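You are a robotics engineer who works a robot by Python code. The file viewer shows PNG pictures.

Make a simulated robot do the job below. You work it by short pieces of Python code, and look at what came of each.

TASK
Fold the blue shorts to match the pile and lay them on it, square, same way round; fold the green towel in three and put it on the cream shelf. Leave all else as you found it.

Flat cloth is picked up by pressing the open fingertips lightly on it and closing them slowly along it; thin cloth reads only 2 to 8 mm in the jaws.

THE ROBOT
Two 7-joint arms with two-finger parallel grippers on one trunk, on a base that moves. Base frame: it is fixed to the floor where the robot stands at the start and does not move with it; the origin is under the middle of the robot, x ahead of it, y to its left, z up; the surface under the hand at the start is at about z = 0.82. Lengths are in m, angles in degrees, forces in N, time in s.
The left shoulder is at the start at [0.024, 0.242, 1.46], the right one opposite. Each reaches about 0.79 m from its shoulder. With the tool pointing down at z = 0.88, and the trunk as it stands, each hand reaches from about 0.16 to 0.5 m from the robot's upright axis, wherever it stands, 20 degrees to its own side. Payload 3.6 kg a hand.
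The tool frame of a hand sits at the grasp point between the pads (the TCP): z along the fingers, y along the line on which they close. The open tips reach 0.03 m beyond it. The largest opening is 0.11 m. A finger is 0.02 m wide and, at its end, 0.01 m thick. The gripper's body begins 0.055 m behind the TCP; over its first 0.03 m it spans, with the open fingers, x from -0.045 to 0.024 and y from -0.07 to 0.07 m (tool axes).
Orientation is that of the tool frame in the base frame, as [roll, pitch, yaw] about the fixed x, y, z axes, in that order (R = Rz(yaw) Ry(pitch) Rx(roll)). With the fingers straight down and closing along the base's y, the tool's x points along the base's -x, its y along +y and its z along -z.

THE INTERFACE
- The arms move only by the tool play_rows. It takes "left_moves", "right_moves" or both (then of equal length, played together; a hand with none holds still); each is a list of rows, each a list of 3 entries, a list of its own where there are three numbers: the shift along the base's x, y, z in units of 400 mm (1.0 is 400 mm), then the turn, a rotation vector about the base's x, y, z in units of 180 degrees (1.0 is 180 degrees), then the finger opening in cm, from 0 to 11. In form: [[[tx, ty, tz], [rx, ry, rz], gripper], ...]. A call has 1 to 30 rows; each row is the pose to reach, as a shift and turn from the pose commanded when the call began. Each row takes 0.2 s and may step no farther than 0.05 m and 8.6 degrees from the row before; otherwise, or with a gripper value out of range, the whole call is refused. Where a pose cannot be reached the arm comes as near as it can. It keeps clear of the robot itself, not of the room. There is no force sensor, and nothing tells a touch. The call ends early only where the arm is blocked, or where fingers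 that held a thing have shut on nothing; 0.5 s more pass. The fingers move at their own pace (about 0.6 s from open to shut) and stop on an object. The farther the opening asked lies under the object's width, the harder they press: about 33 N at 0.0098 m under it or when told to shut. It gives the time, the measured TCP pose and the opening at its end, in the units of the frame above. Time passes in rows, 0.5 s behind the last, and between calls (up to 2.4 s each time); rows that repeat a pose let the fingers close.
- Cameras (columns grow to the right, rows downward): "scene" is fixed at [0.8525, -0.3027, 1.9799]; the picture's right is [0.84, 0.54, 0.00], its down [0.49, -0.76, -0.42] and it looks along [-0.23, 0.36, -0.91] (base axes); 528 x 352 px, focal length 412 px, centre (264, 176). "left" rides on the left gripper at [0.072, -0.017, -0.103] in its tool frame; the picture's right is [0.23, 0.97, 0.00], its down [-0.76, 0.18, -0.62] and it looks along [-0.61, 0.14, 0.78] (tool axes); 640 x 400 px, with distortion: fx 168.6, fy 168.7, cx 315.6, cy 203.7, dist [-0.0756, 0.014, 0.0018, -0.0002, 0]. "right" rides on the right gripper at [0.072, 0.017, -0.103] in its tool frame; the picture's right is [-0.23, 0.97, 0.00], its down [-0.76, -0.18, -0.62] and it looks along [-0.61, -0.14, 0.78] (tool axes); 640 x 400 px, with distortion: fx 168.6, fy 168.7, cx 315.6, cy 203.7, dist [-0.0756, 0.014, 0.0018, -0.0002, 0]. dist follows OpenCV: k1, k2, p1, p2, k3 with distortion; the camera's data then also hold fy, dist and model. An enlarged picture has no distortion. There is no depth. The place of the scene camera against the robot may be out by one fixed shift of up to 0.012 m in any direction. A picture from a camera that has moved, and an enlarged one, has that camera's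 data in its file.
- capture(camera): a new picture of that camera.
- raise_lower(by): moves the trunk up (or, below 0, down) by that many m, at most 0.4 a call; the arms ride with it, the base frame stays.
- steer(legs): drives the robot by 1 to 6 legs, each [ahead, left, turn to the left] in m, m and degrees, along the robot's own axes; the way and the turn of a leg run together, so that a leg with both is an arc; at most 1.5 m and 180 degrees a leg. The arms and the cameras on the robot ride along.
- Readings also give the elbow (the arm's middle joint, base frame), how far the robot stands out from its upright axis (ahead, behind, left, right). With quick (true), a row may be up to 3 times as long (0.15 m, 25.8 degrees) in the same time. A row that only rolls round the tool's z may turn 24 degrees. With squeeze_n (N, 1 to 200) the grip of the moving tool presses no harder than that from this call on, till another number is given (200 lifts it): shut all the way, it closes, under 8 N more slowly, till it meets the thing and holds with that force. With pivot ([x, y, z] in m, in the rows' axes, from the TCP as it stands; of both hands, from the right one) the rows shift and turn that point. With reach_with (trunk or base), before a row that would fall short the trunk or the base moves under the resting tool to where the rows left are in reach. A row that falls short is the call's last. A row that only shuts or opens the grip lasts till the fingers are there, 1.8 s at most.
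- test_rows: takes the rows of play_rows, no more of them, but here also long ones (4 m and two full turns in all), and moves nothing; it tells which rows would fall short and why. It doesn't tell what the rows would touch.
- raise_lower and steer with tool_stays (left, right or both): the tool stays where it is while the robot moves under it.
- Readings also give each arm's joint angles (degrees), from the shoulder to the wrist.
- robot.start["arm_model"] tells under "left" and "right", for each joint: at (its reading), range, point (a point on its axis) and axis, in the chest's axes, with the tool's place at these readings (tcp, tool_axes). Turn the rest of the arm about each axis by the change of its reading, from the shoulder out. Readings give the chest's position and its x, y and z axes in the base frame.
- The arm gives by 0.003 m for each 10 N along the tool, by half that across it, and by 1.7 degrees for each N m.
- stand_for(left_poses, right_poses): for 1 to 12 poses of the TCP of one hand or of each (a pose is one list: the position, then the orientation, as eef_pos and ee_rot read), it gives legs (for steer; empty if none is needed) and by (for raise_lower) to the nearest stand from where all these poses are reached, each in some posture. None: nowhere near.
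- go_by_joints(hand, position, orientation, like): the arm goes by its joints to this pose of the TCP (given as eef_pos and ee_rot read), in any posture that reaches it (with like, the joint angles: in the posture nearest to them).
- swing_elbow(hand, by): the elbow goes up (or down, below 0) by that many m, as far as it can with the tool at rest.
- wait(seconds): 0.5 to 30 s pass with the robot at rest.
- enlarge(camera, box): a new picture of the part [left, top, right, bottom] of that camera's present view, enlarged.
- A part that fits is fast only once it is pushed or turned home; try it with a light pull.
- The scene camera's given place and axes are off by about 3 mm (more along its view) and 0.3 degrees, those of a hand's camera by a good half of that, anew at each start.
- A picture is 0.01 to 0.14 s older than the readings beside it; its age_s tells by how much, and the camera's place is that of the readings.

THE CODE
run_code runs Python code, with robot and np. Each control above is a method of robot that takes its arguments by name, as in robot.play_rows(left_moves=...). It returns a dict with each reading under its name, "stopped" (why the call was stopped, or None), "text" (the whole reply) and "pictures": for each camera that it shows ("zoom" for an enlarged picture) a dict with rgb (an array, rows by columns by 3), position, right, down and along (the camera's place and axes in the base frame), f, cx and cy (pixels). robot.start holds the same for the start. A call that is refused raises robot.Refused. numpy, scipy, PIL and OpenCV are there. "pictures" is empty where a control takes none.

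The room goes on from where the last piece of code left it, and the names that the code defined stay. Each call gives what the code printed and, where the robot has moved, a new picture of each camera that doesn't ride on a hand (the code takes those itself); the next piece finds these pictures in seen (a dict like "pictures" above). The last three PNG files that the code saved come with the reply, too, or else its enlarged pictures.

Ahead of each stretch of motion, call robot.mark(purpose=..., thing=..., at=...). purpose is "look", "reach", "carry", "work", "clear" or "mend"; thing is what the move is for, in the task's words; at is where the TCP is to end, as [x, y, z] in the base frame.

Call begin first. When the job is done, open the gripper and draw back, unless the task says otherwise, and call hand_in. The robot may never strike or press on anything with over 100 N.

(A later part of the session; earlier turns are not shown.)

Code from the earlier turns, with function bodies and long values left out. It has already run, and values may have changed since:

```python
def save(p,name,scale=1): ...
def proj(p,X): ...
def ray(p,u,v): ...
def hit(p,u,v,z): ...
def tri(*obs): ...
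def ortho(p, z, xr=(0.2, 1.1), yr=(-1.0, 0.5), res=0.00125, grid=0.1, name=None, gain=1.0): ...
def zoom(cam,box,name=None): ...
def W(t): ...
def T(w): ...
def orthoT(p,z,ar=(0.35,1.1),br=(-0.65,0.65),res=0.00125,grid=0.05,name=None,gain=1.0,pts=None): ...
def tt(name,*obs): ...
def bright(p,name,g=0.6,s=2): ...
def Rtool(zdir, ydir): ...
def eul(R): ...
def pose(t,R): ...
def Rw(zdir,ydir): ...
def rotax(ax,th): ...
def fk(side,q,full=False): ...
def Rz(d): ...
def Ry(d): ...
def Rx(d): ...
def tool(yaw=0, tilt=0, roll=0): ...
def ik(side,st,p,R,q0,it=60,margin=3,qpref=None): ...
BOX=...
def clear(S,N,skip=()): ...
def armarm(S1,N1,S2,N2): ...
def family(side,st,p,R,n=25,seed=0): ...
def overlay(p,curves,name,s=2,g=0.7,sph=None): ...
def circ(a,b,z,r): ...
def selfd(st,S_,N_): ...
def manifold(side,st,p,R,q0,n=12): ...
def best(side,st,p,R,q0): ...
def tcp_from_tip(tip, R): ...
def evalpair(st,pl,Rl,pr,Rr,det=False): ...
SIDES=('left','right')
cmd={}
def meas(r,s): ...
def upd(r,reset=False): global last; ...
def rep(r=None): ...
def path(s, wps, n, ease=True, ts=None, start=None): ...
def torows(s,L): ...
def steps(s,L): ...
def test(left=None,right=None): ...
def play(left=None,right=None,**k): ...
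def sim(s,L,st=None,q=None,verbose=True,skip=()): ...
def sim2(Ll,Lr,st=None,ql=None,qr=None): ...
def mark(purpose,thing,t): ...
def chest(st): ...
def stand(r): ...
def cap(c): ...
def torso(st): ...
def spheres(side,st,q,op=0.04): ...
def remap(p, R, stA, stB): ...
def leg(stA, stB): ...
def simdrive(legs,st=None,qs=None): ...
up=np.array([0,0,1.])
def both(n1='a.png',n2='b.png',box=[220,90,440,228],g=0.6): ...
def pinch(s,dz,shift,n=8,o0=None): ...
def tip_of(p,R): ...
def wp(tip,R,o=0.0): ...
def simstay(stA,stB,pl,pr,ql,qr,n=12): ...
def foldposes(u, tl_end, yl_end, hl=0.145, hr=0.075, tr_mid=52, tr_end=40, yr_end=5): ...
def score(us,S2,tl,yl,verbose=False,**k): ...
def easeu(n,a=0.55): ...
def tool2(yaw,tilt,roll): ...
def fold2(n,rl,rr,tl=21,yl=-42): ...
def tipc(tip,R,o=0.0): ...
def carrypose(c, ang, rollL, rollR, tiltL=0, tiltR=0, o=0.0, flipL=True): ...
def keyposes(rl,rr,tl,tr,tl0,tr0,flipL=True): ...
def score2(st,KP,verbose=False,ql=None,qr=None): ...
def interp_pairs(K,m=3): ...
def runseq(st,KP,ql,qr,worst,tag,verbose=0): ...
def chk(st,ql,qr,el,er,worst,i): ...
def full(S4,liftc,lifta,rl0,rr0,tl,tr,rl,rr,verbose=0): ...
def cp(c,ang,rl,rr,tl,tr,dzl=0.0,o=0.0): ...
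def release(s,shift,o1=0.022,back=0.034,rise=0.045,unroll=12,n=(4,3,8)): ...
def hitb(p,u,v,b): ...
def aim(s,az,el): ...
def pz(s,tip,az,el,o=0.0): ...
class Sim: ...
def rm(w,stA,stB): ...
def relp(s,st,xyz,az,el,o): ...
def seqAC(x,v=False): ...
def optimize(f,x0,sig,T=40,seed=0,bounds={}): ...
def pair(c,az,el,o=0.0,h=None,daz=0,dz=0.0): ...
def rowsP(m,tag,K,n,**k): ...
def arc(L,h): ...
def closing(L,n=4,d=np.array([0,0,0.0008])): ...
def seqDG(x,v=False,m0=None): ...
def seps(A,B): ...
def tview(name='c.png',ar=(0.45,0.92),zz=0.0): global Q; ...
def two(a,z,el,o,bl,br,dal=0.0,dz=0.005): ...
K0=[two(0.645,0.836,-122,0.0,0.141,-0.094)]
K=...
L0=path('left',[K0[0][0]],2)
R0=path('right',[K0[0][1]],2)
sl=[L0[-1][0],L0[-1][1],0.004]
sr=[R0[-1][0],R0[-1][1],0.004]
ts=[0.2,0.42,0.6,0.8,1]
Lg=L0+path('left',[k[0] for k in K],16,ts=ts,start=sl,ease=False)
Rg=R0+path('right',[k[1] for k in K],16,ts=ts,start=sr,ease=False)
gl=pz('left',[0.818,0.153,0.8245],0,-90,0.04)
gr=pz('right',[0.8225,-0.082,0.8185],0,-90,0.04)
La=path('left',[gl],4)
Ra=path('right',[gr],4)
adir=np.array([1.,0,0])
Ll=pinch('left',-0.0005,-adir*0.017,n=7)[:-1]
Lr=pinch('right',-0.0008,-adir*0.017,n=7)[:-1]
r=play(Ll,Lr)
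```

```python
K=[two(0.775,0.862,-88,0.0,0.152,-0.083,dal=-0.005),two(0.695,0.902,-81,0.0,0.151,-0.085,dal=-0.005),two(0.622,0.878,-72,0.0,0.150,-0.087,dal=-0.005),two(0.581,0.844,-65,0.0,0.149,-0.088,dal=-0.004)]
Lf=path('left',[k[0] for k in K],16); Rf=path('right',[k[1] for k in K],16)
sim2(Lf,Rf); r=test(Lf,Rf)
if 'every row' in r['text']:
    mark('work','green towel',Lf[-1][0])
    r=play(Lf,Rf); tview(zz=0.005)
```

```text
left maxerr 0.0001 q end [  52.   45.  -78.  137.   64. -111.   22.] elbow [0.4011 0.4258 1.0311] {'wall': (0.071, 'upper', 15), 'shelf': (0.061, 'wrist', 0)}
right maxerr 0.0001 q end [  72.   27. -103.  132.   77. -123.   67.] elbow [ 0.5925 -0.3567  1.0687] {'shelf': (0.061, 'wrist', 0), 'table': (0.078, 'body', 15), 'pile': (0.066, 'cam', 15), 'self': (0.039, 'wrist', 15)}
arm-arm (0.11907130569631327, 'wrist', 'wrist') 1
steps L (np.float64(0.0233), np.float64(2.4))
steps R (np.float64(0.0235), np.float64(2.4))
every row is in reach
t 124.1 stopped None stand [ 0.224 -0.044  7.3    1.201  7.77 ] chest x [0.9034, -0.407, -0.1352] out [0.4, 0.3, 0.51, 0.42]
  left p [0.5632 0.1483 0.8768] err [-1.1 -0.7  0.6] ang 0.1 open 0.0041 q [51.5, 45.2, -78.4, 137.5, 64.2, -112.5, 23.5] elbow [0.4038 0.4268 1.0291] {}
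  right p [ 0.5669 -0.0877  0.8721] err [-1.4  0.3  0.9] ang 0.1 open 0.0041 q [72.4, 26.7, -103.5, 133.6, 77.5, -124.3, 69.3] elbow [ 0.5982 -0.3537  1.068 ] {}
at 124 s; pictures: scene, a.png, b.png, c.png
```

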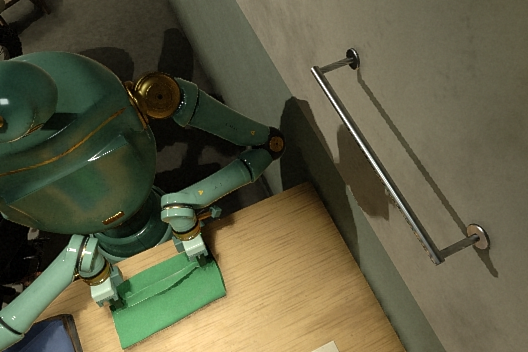

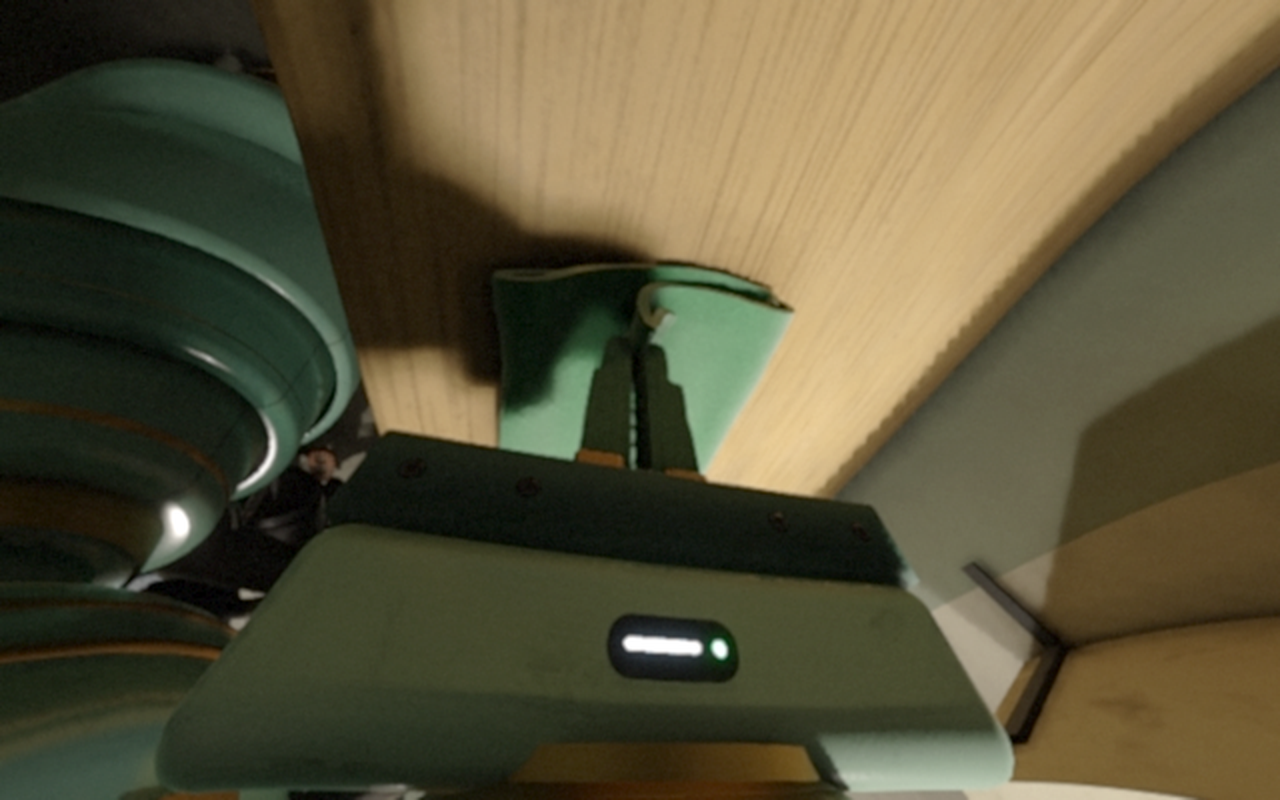

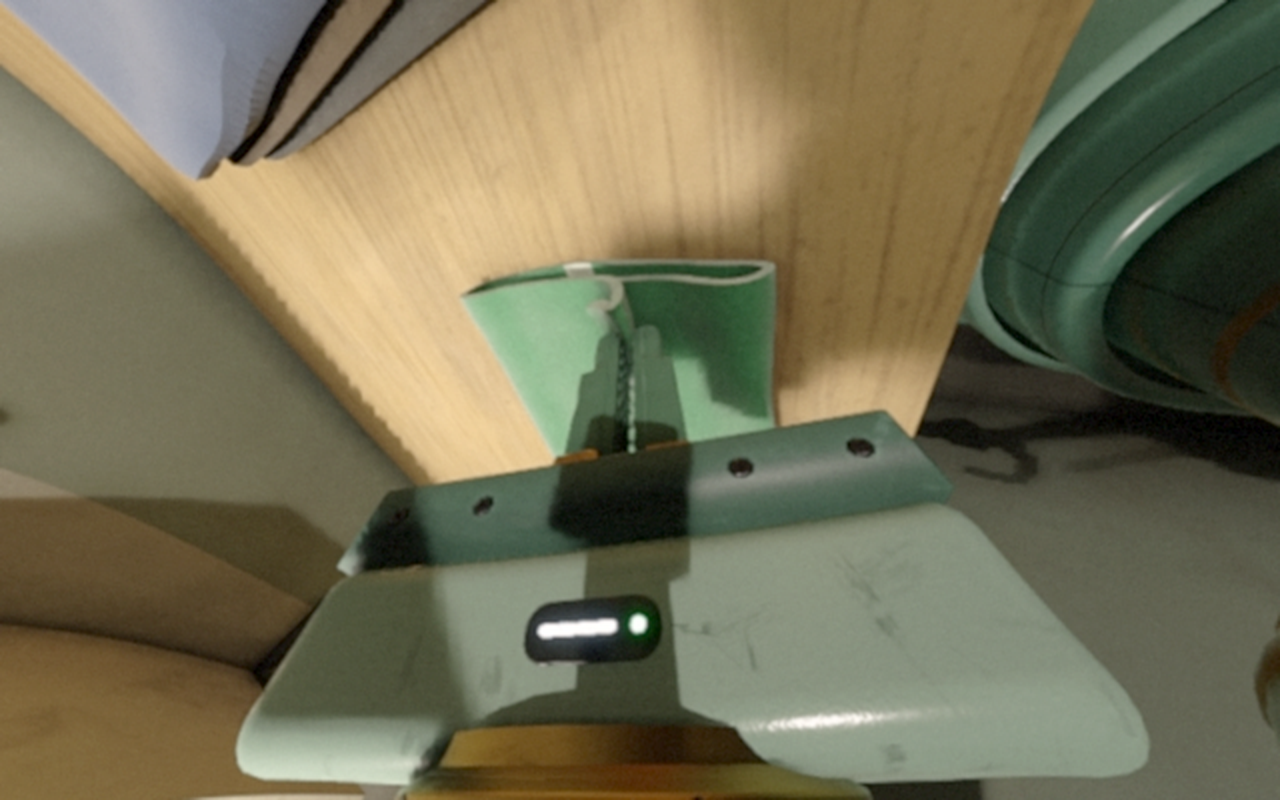

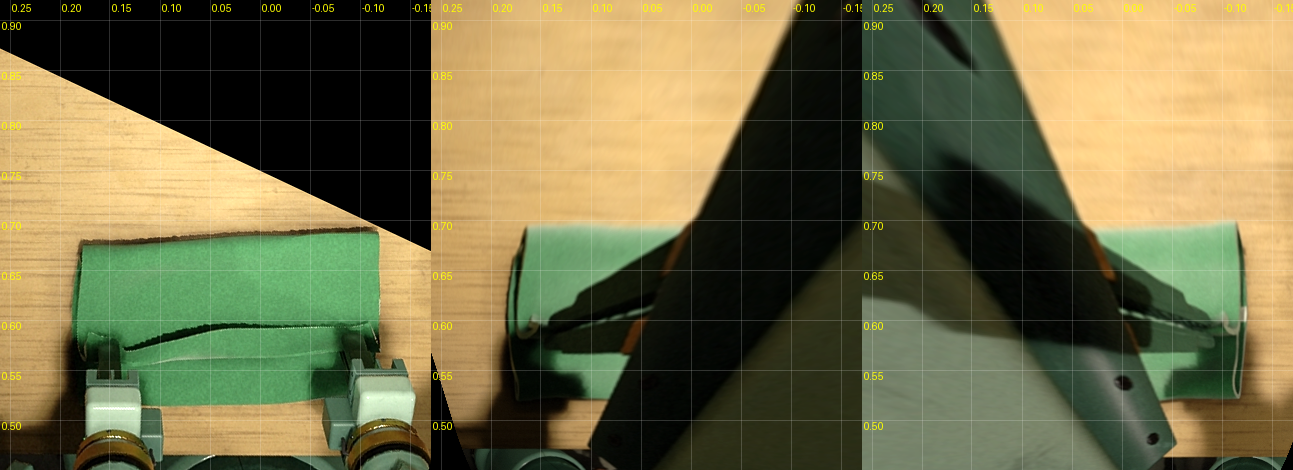

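```python
rep(last)
for s in SIDES: print(s,'cmd tip',cmd[s][0]+0.03*cmd[s][1][:,2],cmd[s][2])
both(); bright(zoom('scene',[95,235,245,352]),'c.png',0.7)
K=[two(0.570,0.846,-68,0.022,0.149,-0.088,dal=-0.004),two(0.540,0.843,-80,0.024,0.149,-0.088,dal=-0.004),two(0.508,0.843,-90,0.026,0.149,-0.088,dal=-0.004),two(0.515,0.872,-92,0.045,0.148,-0.087,dal=-0.004)]
sl=[cmd['left'][0],cmd['left'][1],0.004]; sr=[cmd['right'][0],cmd['right'][1],0.004]
ts=[0.25,0.5,0.75,1]
Lg=path('left',[k[0] for k in K],12,ts=ts,start=sl,ease=False); Rg=path('right',[k[1] for k in K],12,ts=ts,start=sr,ease=False)
sim2(Lg,Rg); r=test(Lg,Rg)
```

```text
t 124.1 stopped None stand [ 0.224 -0.044  7.3    1.201  7.77 ] chest x [0.9034, -0.407, -0.1352] out [0.4, 0.3, 0.51, 0.42]
  left p [0.5632 0.1483 0.8768] err [-1.1 -0.7  0.6] ang 0.1 open 0.0041 q [51.5, 45.2, -78.4, 137.5, 64.2, -112.5, 23.5] elbow [0.4038 0.4268 1.0291] {}
  right p [ 0.5669 -0.0877  0.8721] err [-1.4  0.3  0.9] ang 0.1 open 0.0041 q [72.4, 26.7, -103.5, 133.6, 77.5, -124.3, 69.3] elbow [ 0.5982 -0.3537  1.068 ] {}
left cmd tip [0.577 0.149 0.849] 0.0
right cmd tip [ 0.581 -0.088  0.844] 0.0
left maxerr 0.0002 q end [  65.   44.  -79.  135.  109. -121.   31.] elbow [0.4396 0.4253 1.0714] {'wall': (0.07, 'upper', 2)}
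right maxerr 0.0001 q end [  76.   29.  -94.  132.  105. -112.   57.] elbow [ 0.5997 -0.366   1.091 ] {'pile': (0.068, 'cam', 0), 'self': (0.038, 'wrist', 2)}
arm-arm (0.11909256347389868, 'wrist', 'wrist') 11
steps L (np.float64(0.015), np.float64(4.0))
steps R (np.float64(0.015), np.float64(4.0))
every row is in reach
at 124 s; pictures: scene, a.png, b.png, c.png
```

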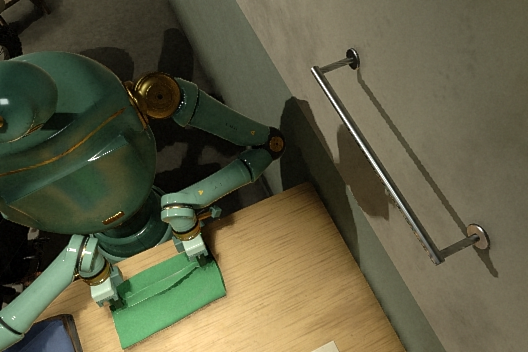

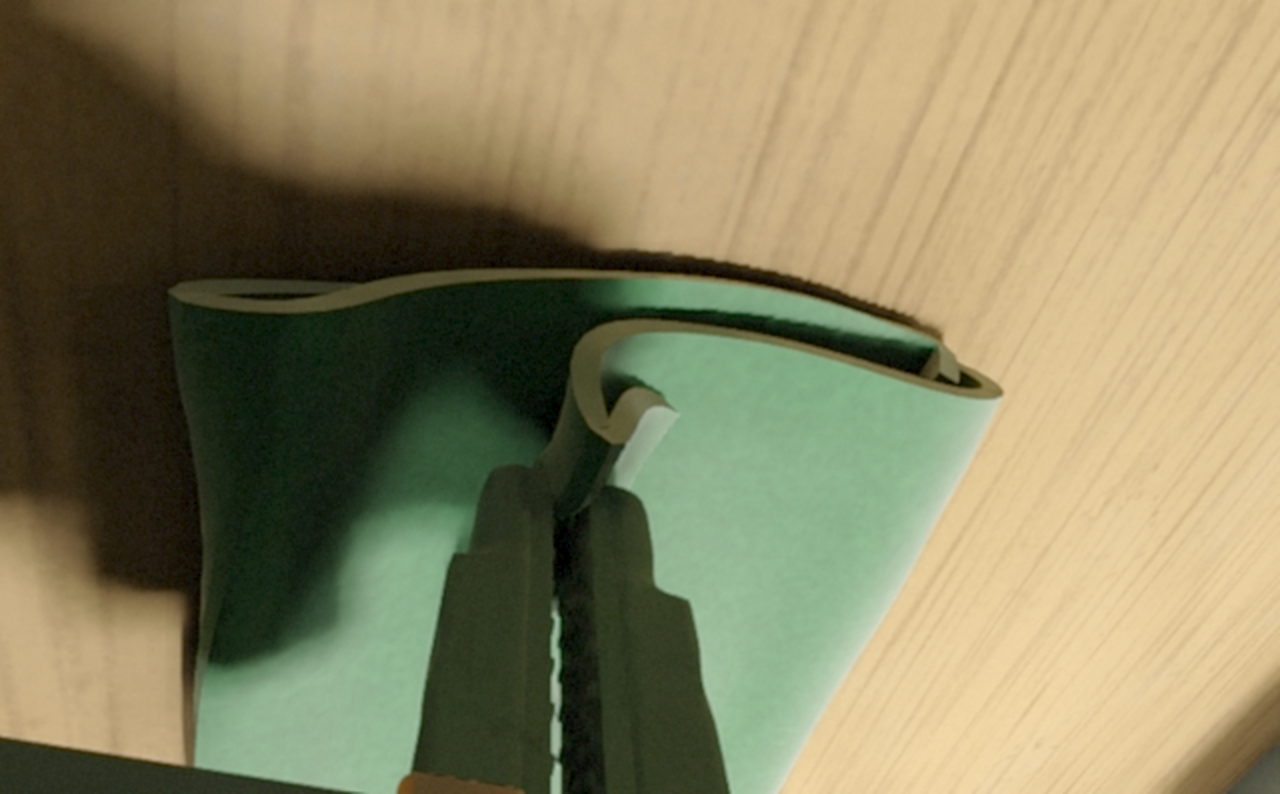

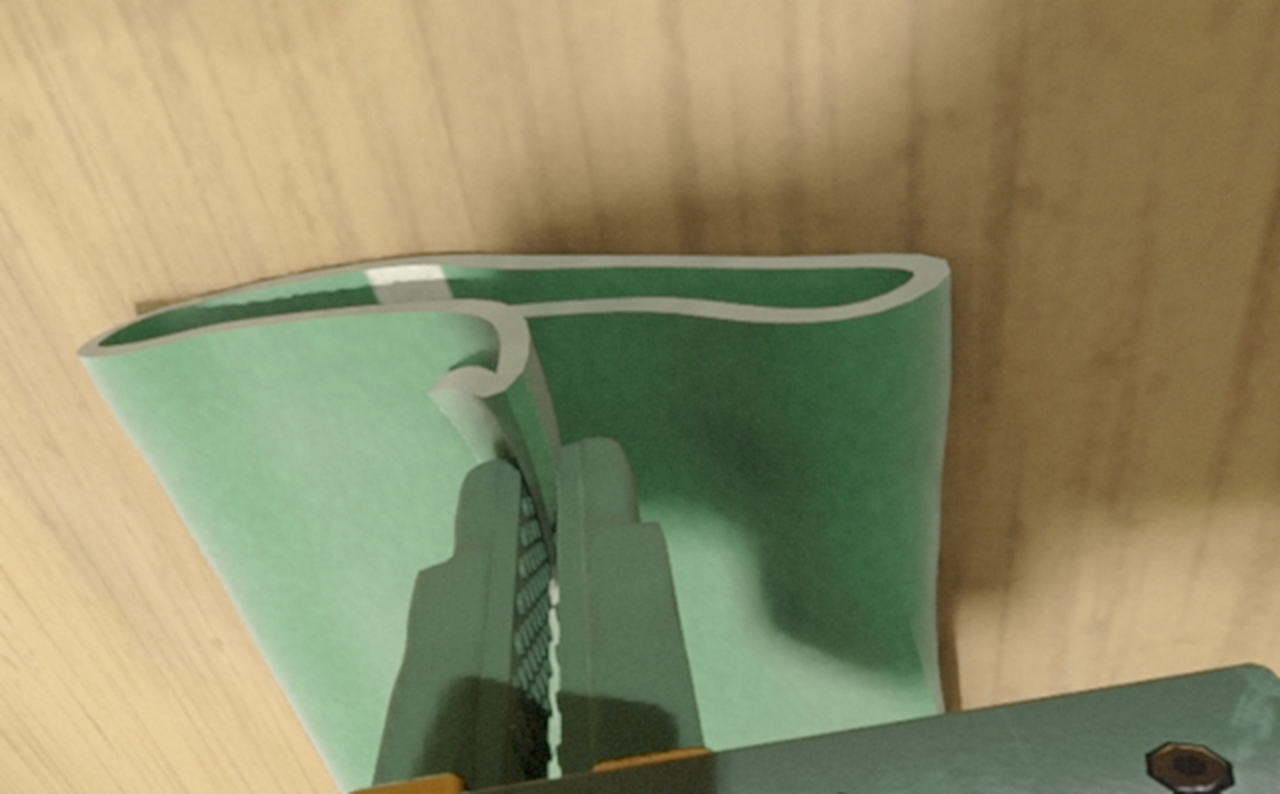

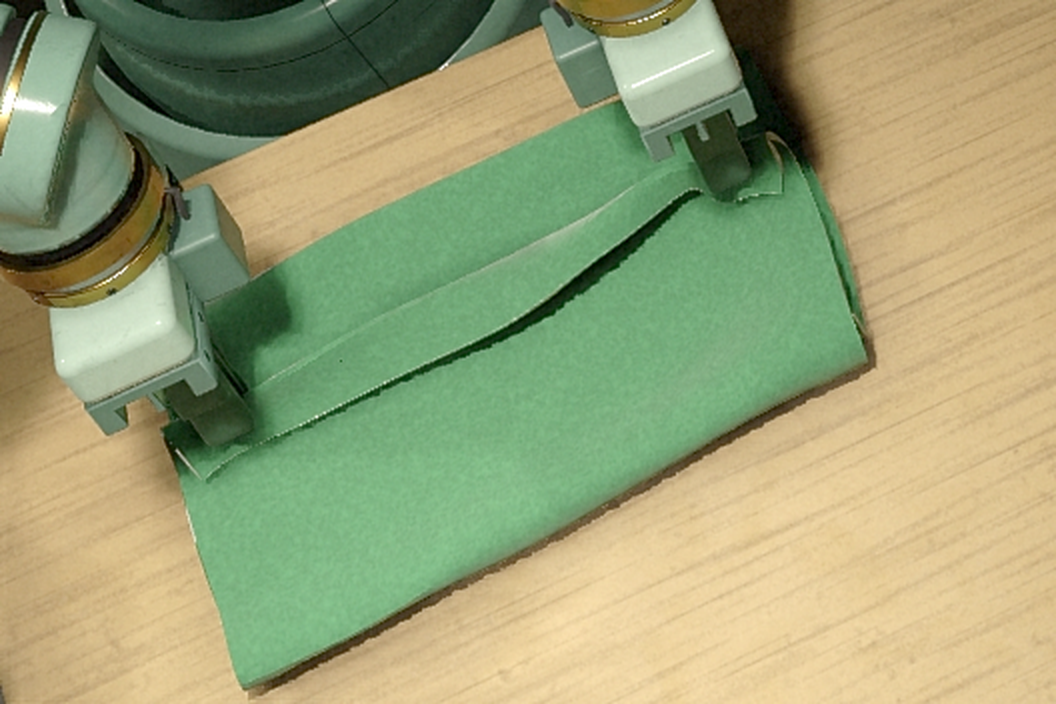

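```python
mark('clear','green towel',Lg[-1][0])
r=play(Lg,Rg); tview(zz=0.005); bright(zoom('scene',[95,225,245,352]),'d.png',0.7)
```

```text
t 126.8 stopped None stand [ 0.224 -0.044  7.4    1.201  7.759] chest x [0.9034, -0.4069, -0.135] out [0.4, 0.3, 0.5, 0.43]
  left p [0.5117 0.148  0.9079] err [-0.3 -0.   0.9] ang 0.1 open 0.0451 q [65.4, 43.8, -79.3, 135.6, 108.7, -121.1, 32.0] elbow [0.4437 0.427  1.073 ] {}
  right p [ 0.5151 -0.0867  0.9023] err [-1.   0.3  0.3] ang 0.3 open 0.0444 q [75.8, 28.9, -93.7, 133.5, 104.8, -112.7, 58.8] elbow [ 0.6046 -0.3641  1.09  ] {}
at 127 s; pictures: scene, b.png, c.png, d.png
```

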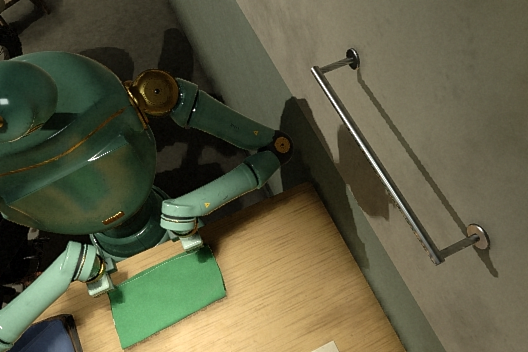

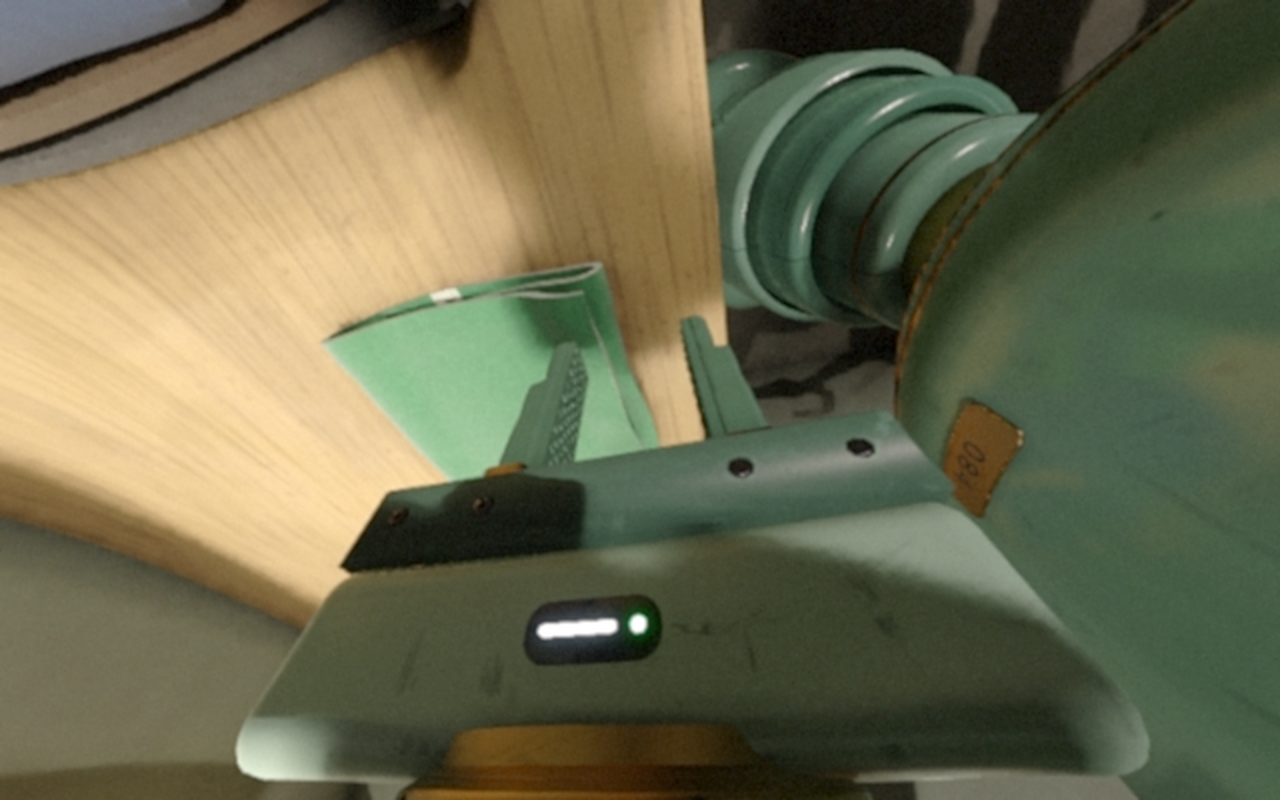

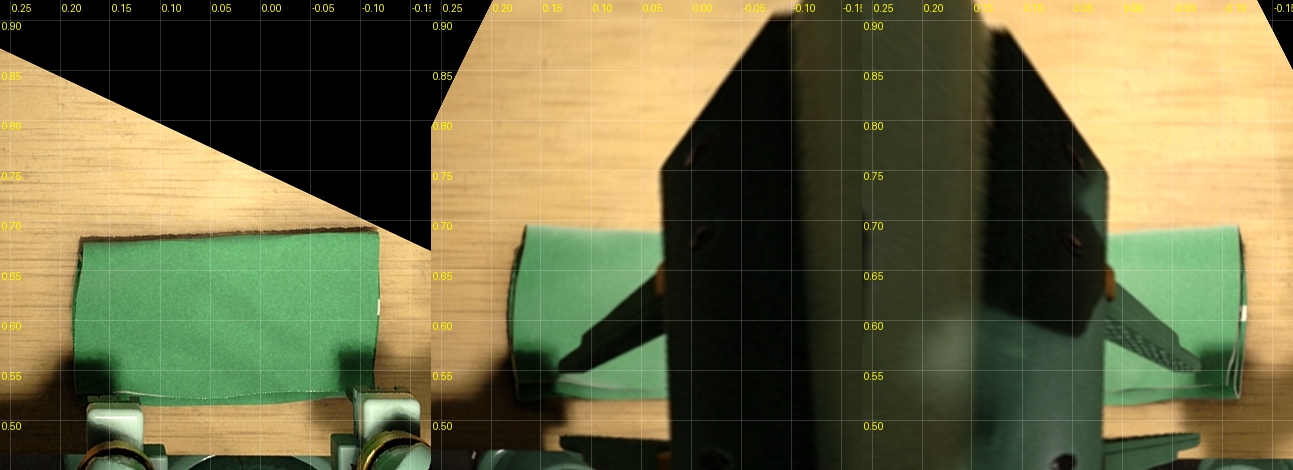

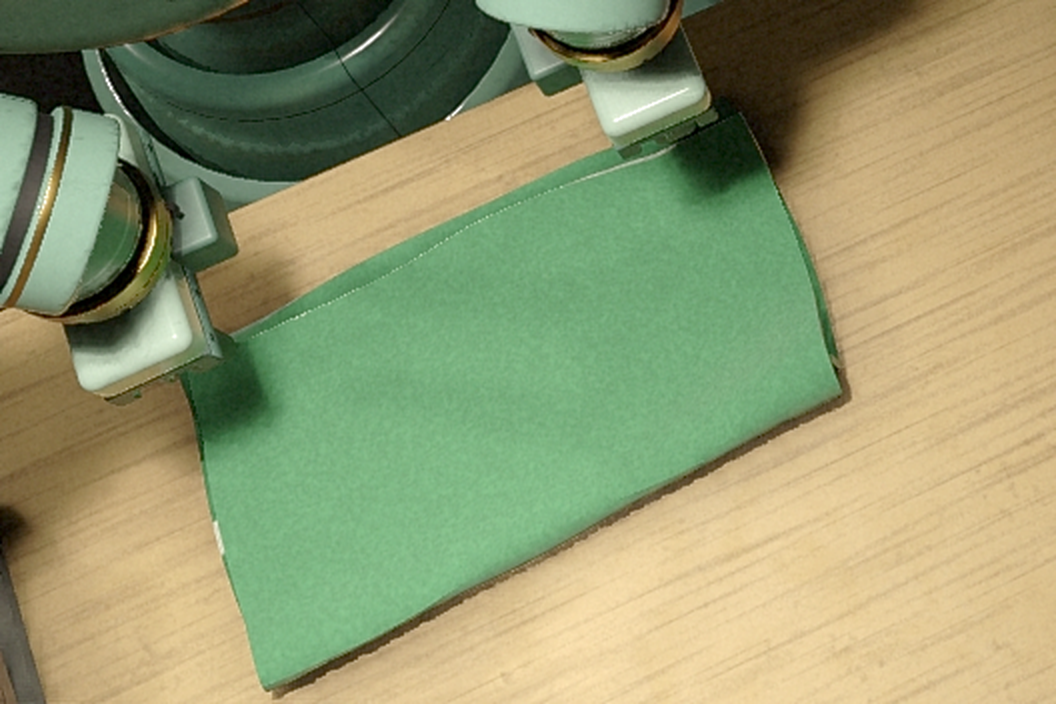

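```python
def edgepose(s,P,th,o,ocmd=None):
    t=np.radians(th); yin=np.array([np.cos(t),0,np.sin(t)])
    return pz(s,np.array(P)-yin*o/2,0,-90+th,o if ocmd is None else ocmd)
PL=np.array([0.567,0.154,0.8300]); PR=np.array([0.568,-0.087,0.8235])
gl=edgepose('left',PL,6,0.055); gr=edgepose('right',PR,6,0.055)
La=path('left',[(gl[0]+up*0.02,gl[1],0.055),gl],7,ts=[0.55,1]); Ra=path('right',[(gr[0]+up*0.02,gr[1],0.055),gr],7,ts=[0.55,1])
sim2(La,Ra); r=test(La,Ra)
if 'every row' in r['text']:
    mark('reach','green towel',gl[0])
    r=play(La,Ra); both()
```

```text
left maxerr 0.0002 q end [  54.   44.  -77.  131.   87. -115.   21.] elbow [0.4109 0.4233 1.0363] {'wall': (0.071, 'upper', 2)}
right maxerr 0.0002 q end [  68.   29.  -96.  128.   88. -112.   54.] elbow [ 0.582  -0.3688  1.0546] {'table': (0.079, 'body', 6), 'pile': (0.061, 'cam', 6), 'self': (0.068, 'wrist', 3)}
arm-arm (0.12065602788296786, 'wrist', 'wrist') 0
steps L (np.float64(0.012), np.float64(2.5))
steps R (np.float64(0.0116), np.float64(2.5))
every row is in reach
t 128.6 stopped None stand [ 0.224 -0.044  7.4    1.202  7.712] chest x [0.9035, -0.407, -0.1342] out [0.39, 0.3, 0.51, 0.43]
  left p [0.5356 0.1537 0.8585] err [-0.9 -0.3  1.5] ang 0.2 open 0.0555 q [53.6, 44.2, -76.5, 131.5, 87.2, -115.7, 22.0] elbow [0.4139 0.4237 1.0349] {}
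  right p [ 0.5364 -0.0867  0.8539] err [-1.1  0.3  3.4] ang 0.7 open 0.0555 q [68.1, 29.3, -96.6, 129.7, 87.6, -113.4, 56.0] elbow [ 0.587  -0.3679  1.0549] {}
at 129 s; pictures: scene, a.png, b.png
```

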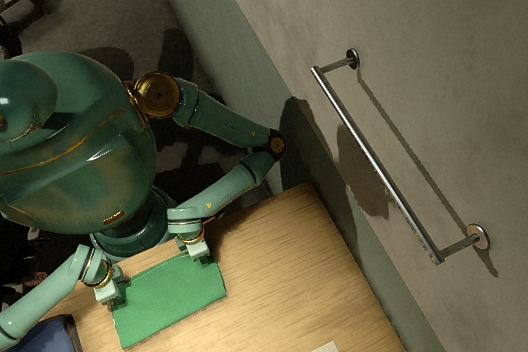

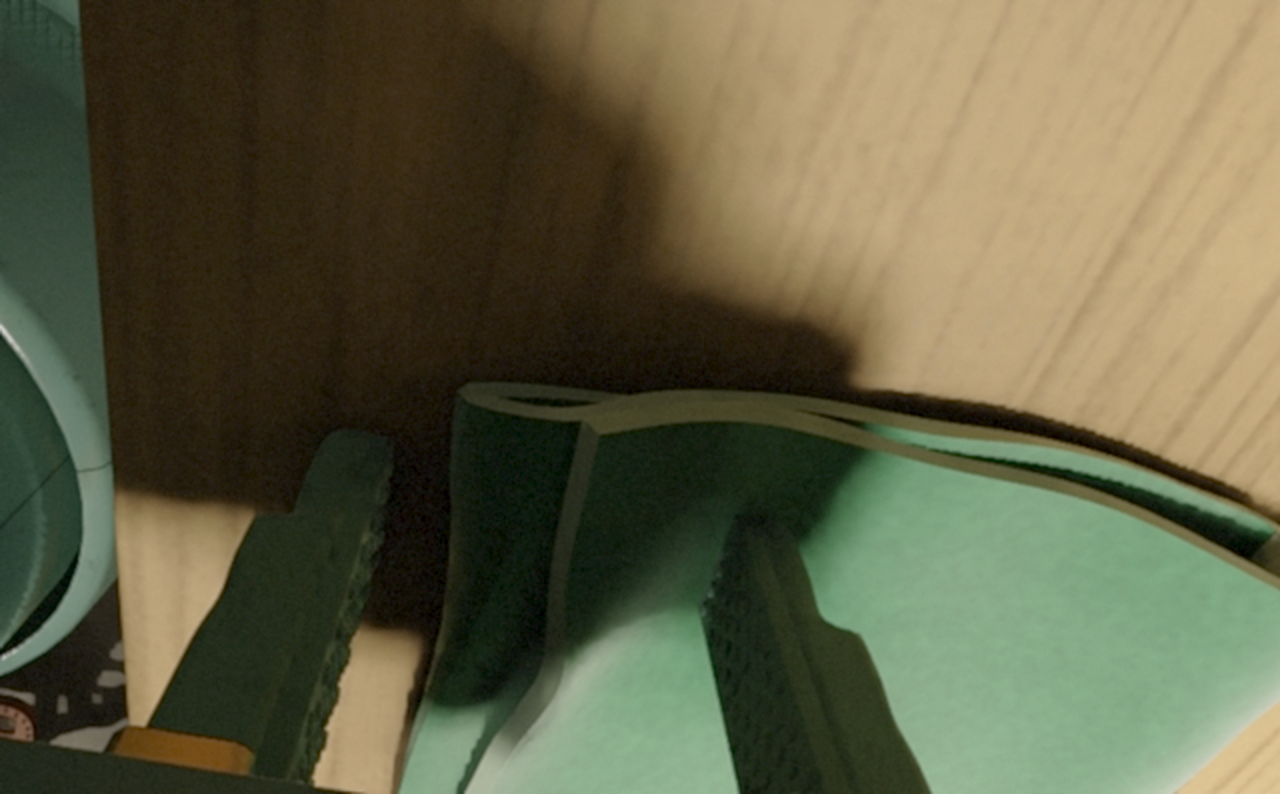

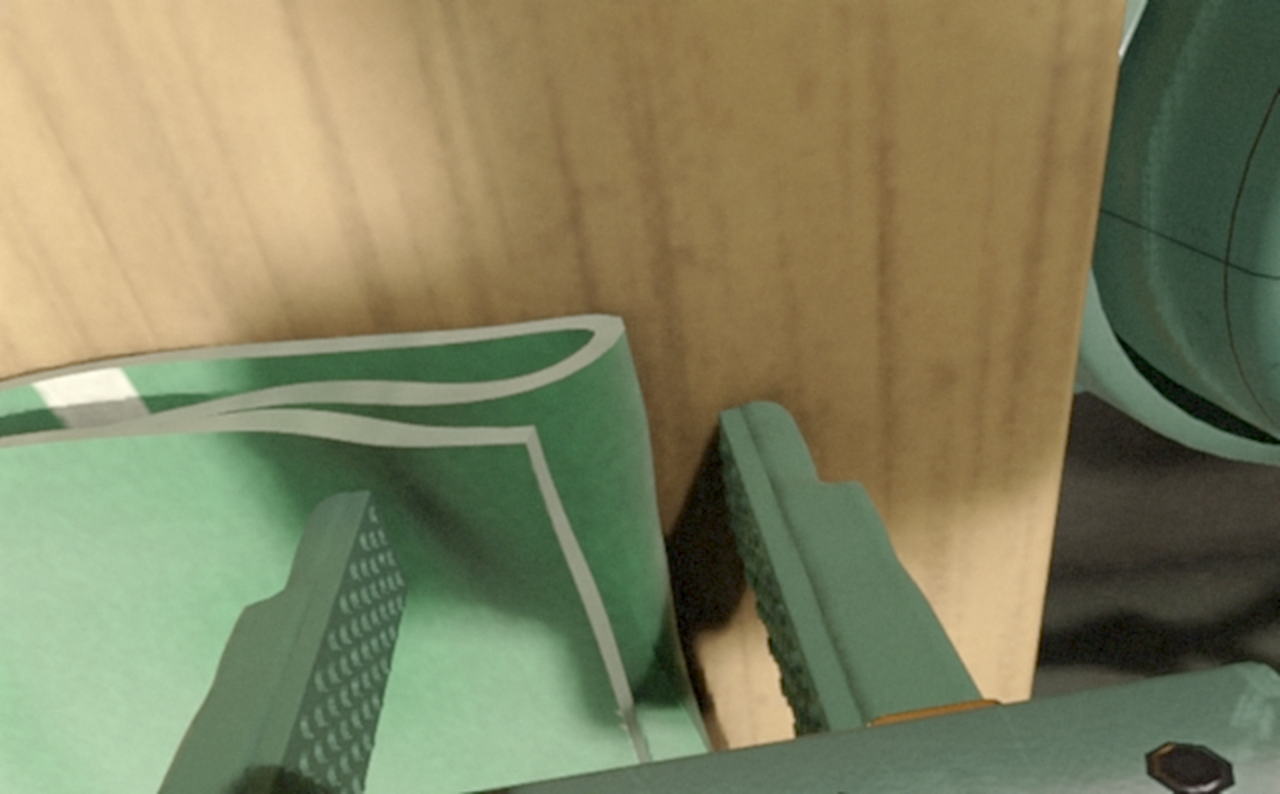

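```python
def edgeclose(s,P,n=9):
    L=[]
    for k in range(1,n+1):
        u=k/n; o=0.055*(1-u); L.append(edgepose(s,P,6+5*u,max(o,0.012),o))
    p,R,o=L[-1]; L.append((p+up*0.0004,R,0.0))
    return L
Ll=edgeclose('left',PL-up*0.002); Lr=edgeclose('right',PR-up*0.0005)
sim2(Ll,Lr)
mark('reach','green towel',Ll[-1][0])
r=play(Ll,Lr); both(); bright(zoom('scene',[95,225,245,352]),'c.png',0.7)
```

```text
left maxerr 0.0002 q end [  52.   44.  -75.  130.   81. -113.   18.] elbow [0.4079 0.421  1.0312] {'wall': (0.075, 'upper', 0)}
right maxerr 0.0001 q end [  68.   29.  -96.  127.   84. -114.   54.] elbow [ 0.5818 -0.3692  1.0556] {'table': (0.075, 'body', 8), 'pile': (0.06, 'cam', 9), 'self': (0.07, 'wrist', 0)}
arm-arm (0.12504799590788582, 'wrist', 'wrist') 2
t 131.0 stopped None stand [ 0.224 -0.044  7.3    1.202  7.695] chest x [0.9035, -0.4071, -0.1339] out [0.4, 0.3, 0.51, 0.43]
  left p [0.5534 0.1535 0.8589] err [-2.  -0.5  2.2] ang 0.2 open 0.0081 q [52.7, 44.0, -75.6, 130.9, 81.1, -113.6, 20.0] elbow [0.412  0.4225 1.0321] {}
  right p [ 0.5542 -0.086   0.8552] err [-2.2  1.   3.5] ang 0.2 open 0.0129 q [68.7, 29.2, -96.9, 128.9, 84.4, -114.3, 56.2] elbow [ 0.5877 -0.3674  1.0569] {}
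at 131 s; pictures: scene, a.png, b.png, c.png
```

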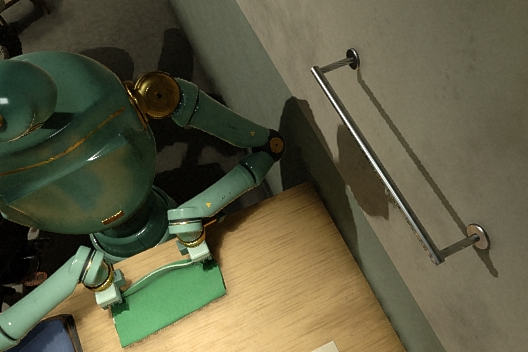

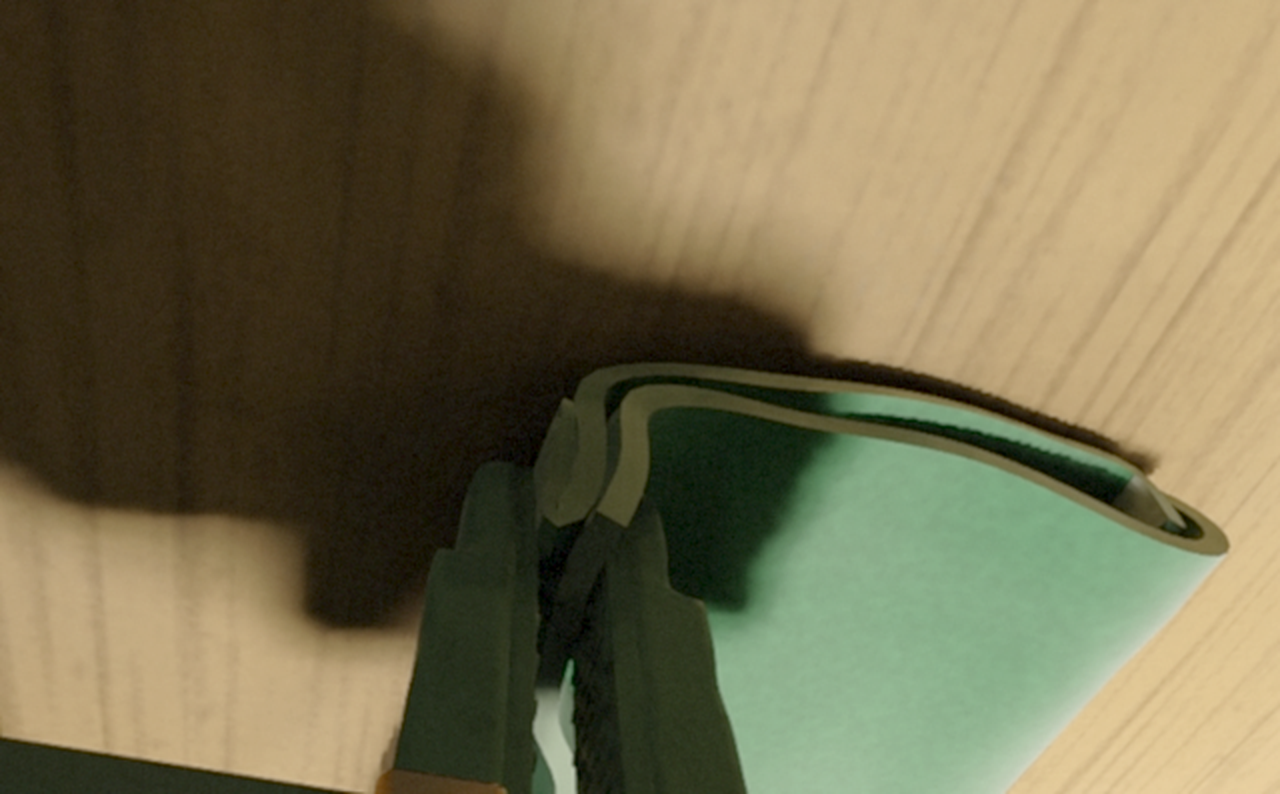

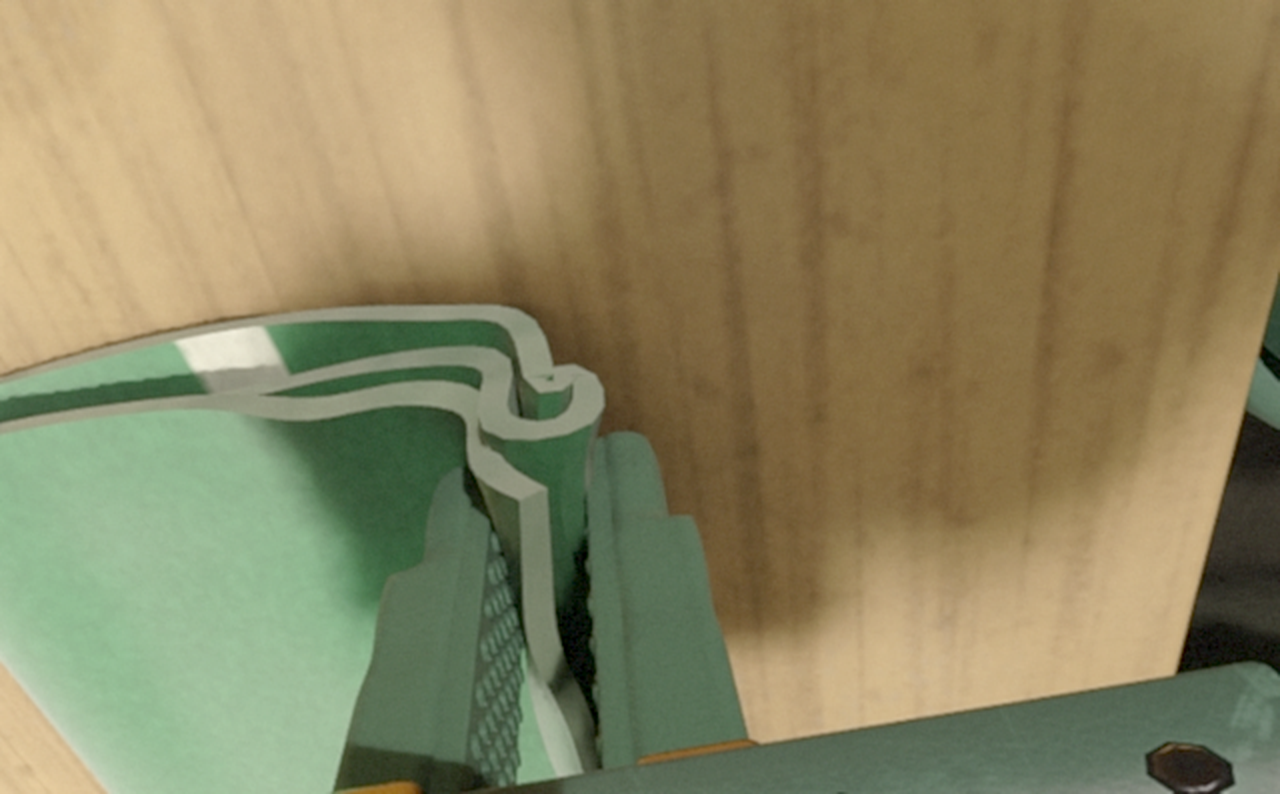

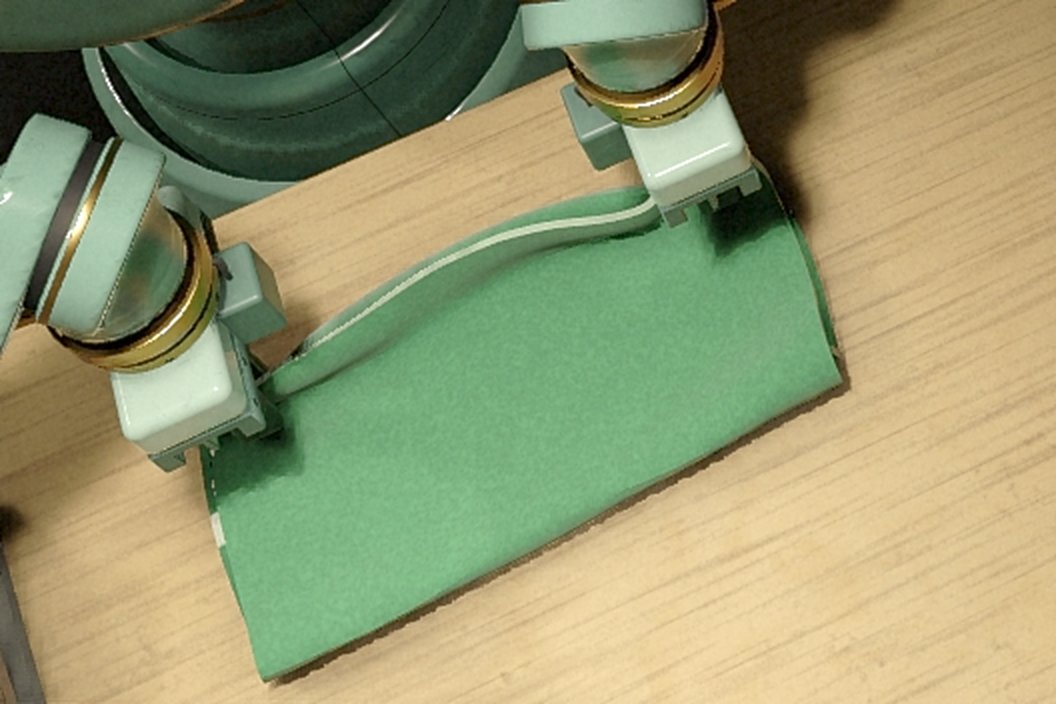

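```python
print(BOX)
rep()
```

```text
{'wall': ([-2, 0.552, 0], [2, 1, 3]), 'back': ([1.145, -2, 0], [2, 1, 3]), 'shelf': ([0.89, -0.185, 1.125], [1.15, 0.335, 1.16]), 'rail': ([0.475, 0.465, 1.37], [0.88, 0.56, 1.415]), 'table': ([0.46, -0.545, 0.76], [1.15, 0.55, 0.82]), 'pile': ([0.51, -0.5, 0.82], [0.84, -0.205, 0.885]), 'bike': ([-0.7, -1.2, 0], [1.0, -0.58, 0.97])}
t 131.0 stopped None stand [ 0.224 -0.044  7.3    1.202  7.695] chest x [0.9035, -0.4071, -0.1339] out [0.4, 0.3, 0.51, 0.43]
  left p [0.5534 0.1535 0.8589] err [-2.  -0.5  2.2] ang 0.2 open 0.0081 q [52.7, 44.0, -75.6, 130.9, 81.1, -113.6, 20.0] elbow [0.412  0.4225 1.0321] {}
  right p [ 0.5542 -0.086   0.8552] err [-2.2  1.   3.5] ang 0.2 open 0.0129 q [68.7, 29.2, -96.9, 128.9, 84.4, -114.3, 56.2] elbow [ 0.5877 -0.3674  1.0569] {}
at 131 s; pictures: none, as the robot has not moved
```

```python
print(cmd)
s=cap('scene'); bright(s,'c.png',0.9)
a=cap('left'); b=cap('right'); bright(a,'a.png',0.7); bright(b,'b.png',0.7)
```

```text
{'left': [array([0.5554, 0.154 , 0.8567]), array([[-0.    ,  0.9816,  0.1908],
       [ 1.    ,  0.    ,  0.    ],
       [ 0.    ,  0.1908, -0.9816]]), 0.0], 'right': [array([ 0.5564, -0.087 ,  0.8517]), array([[ 0.    , -0.9816,  0.1908],
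       [-1.    ,  0.    ,  0.    ],
       [-0.    , -0.1908, -0.9816]]), 0.0]}
at 131 s; pictures: c.png, a.png, b.png
```

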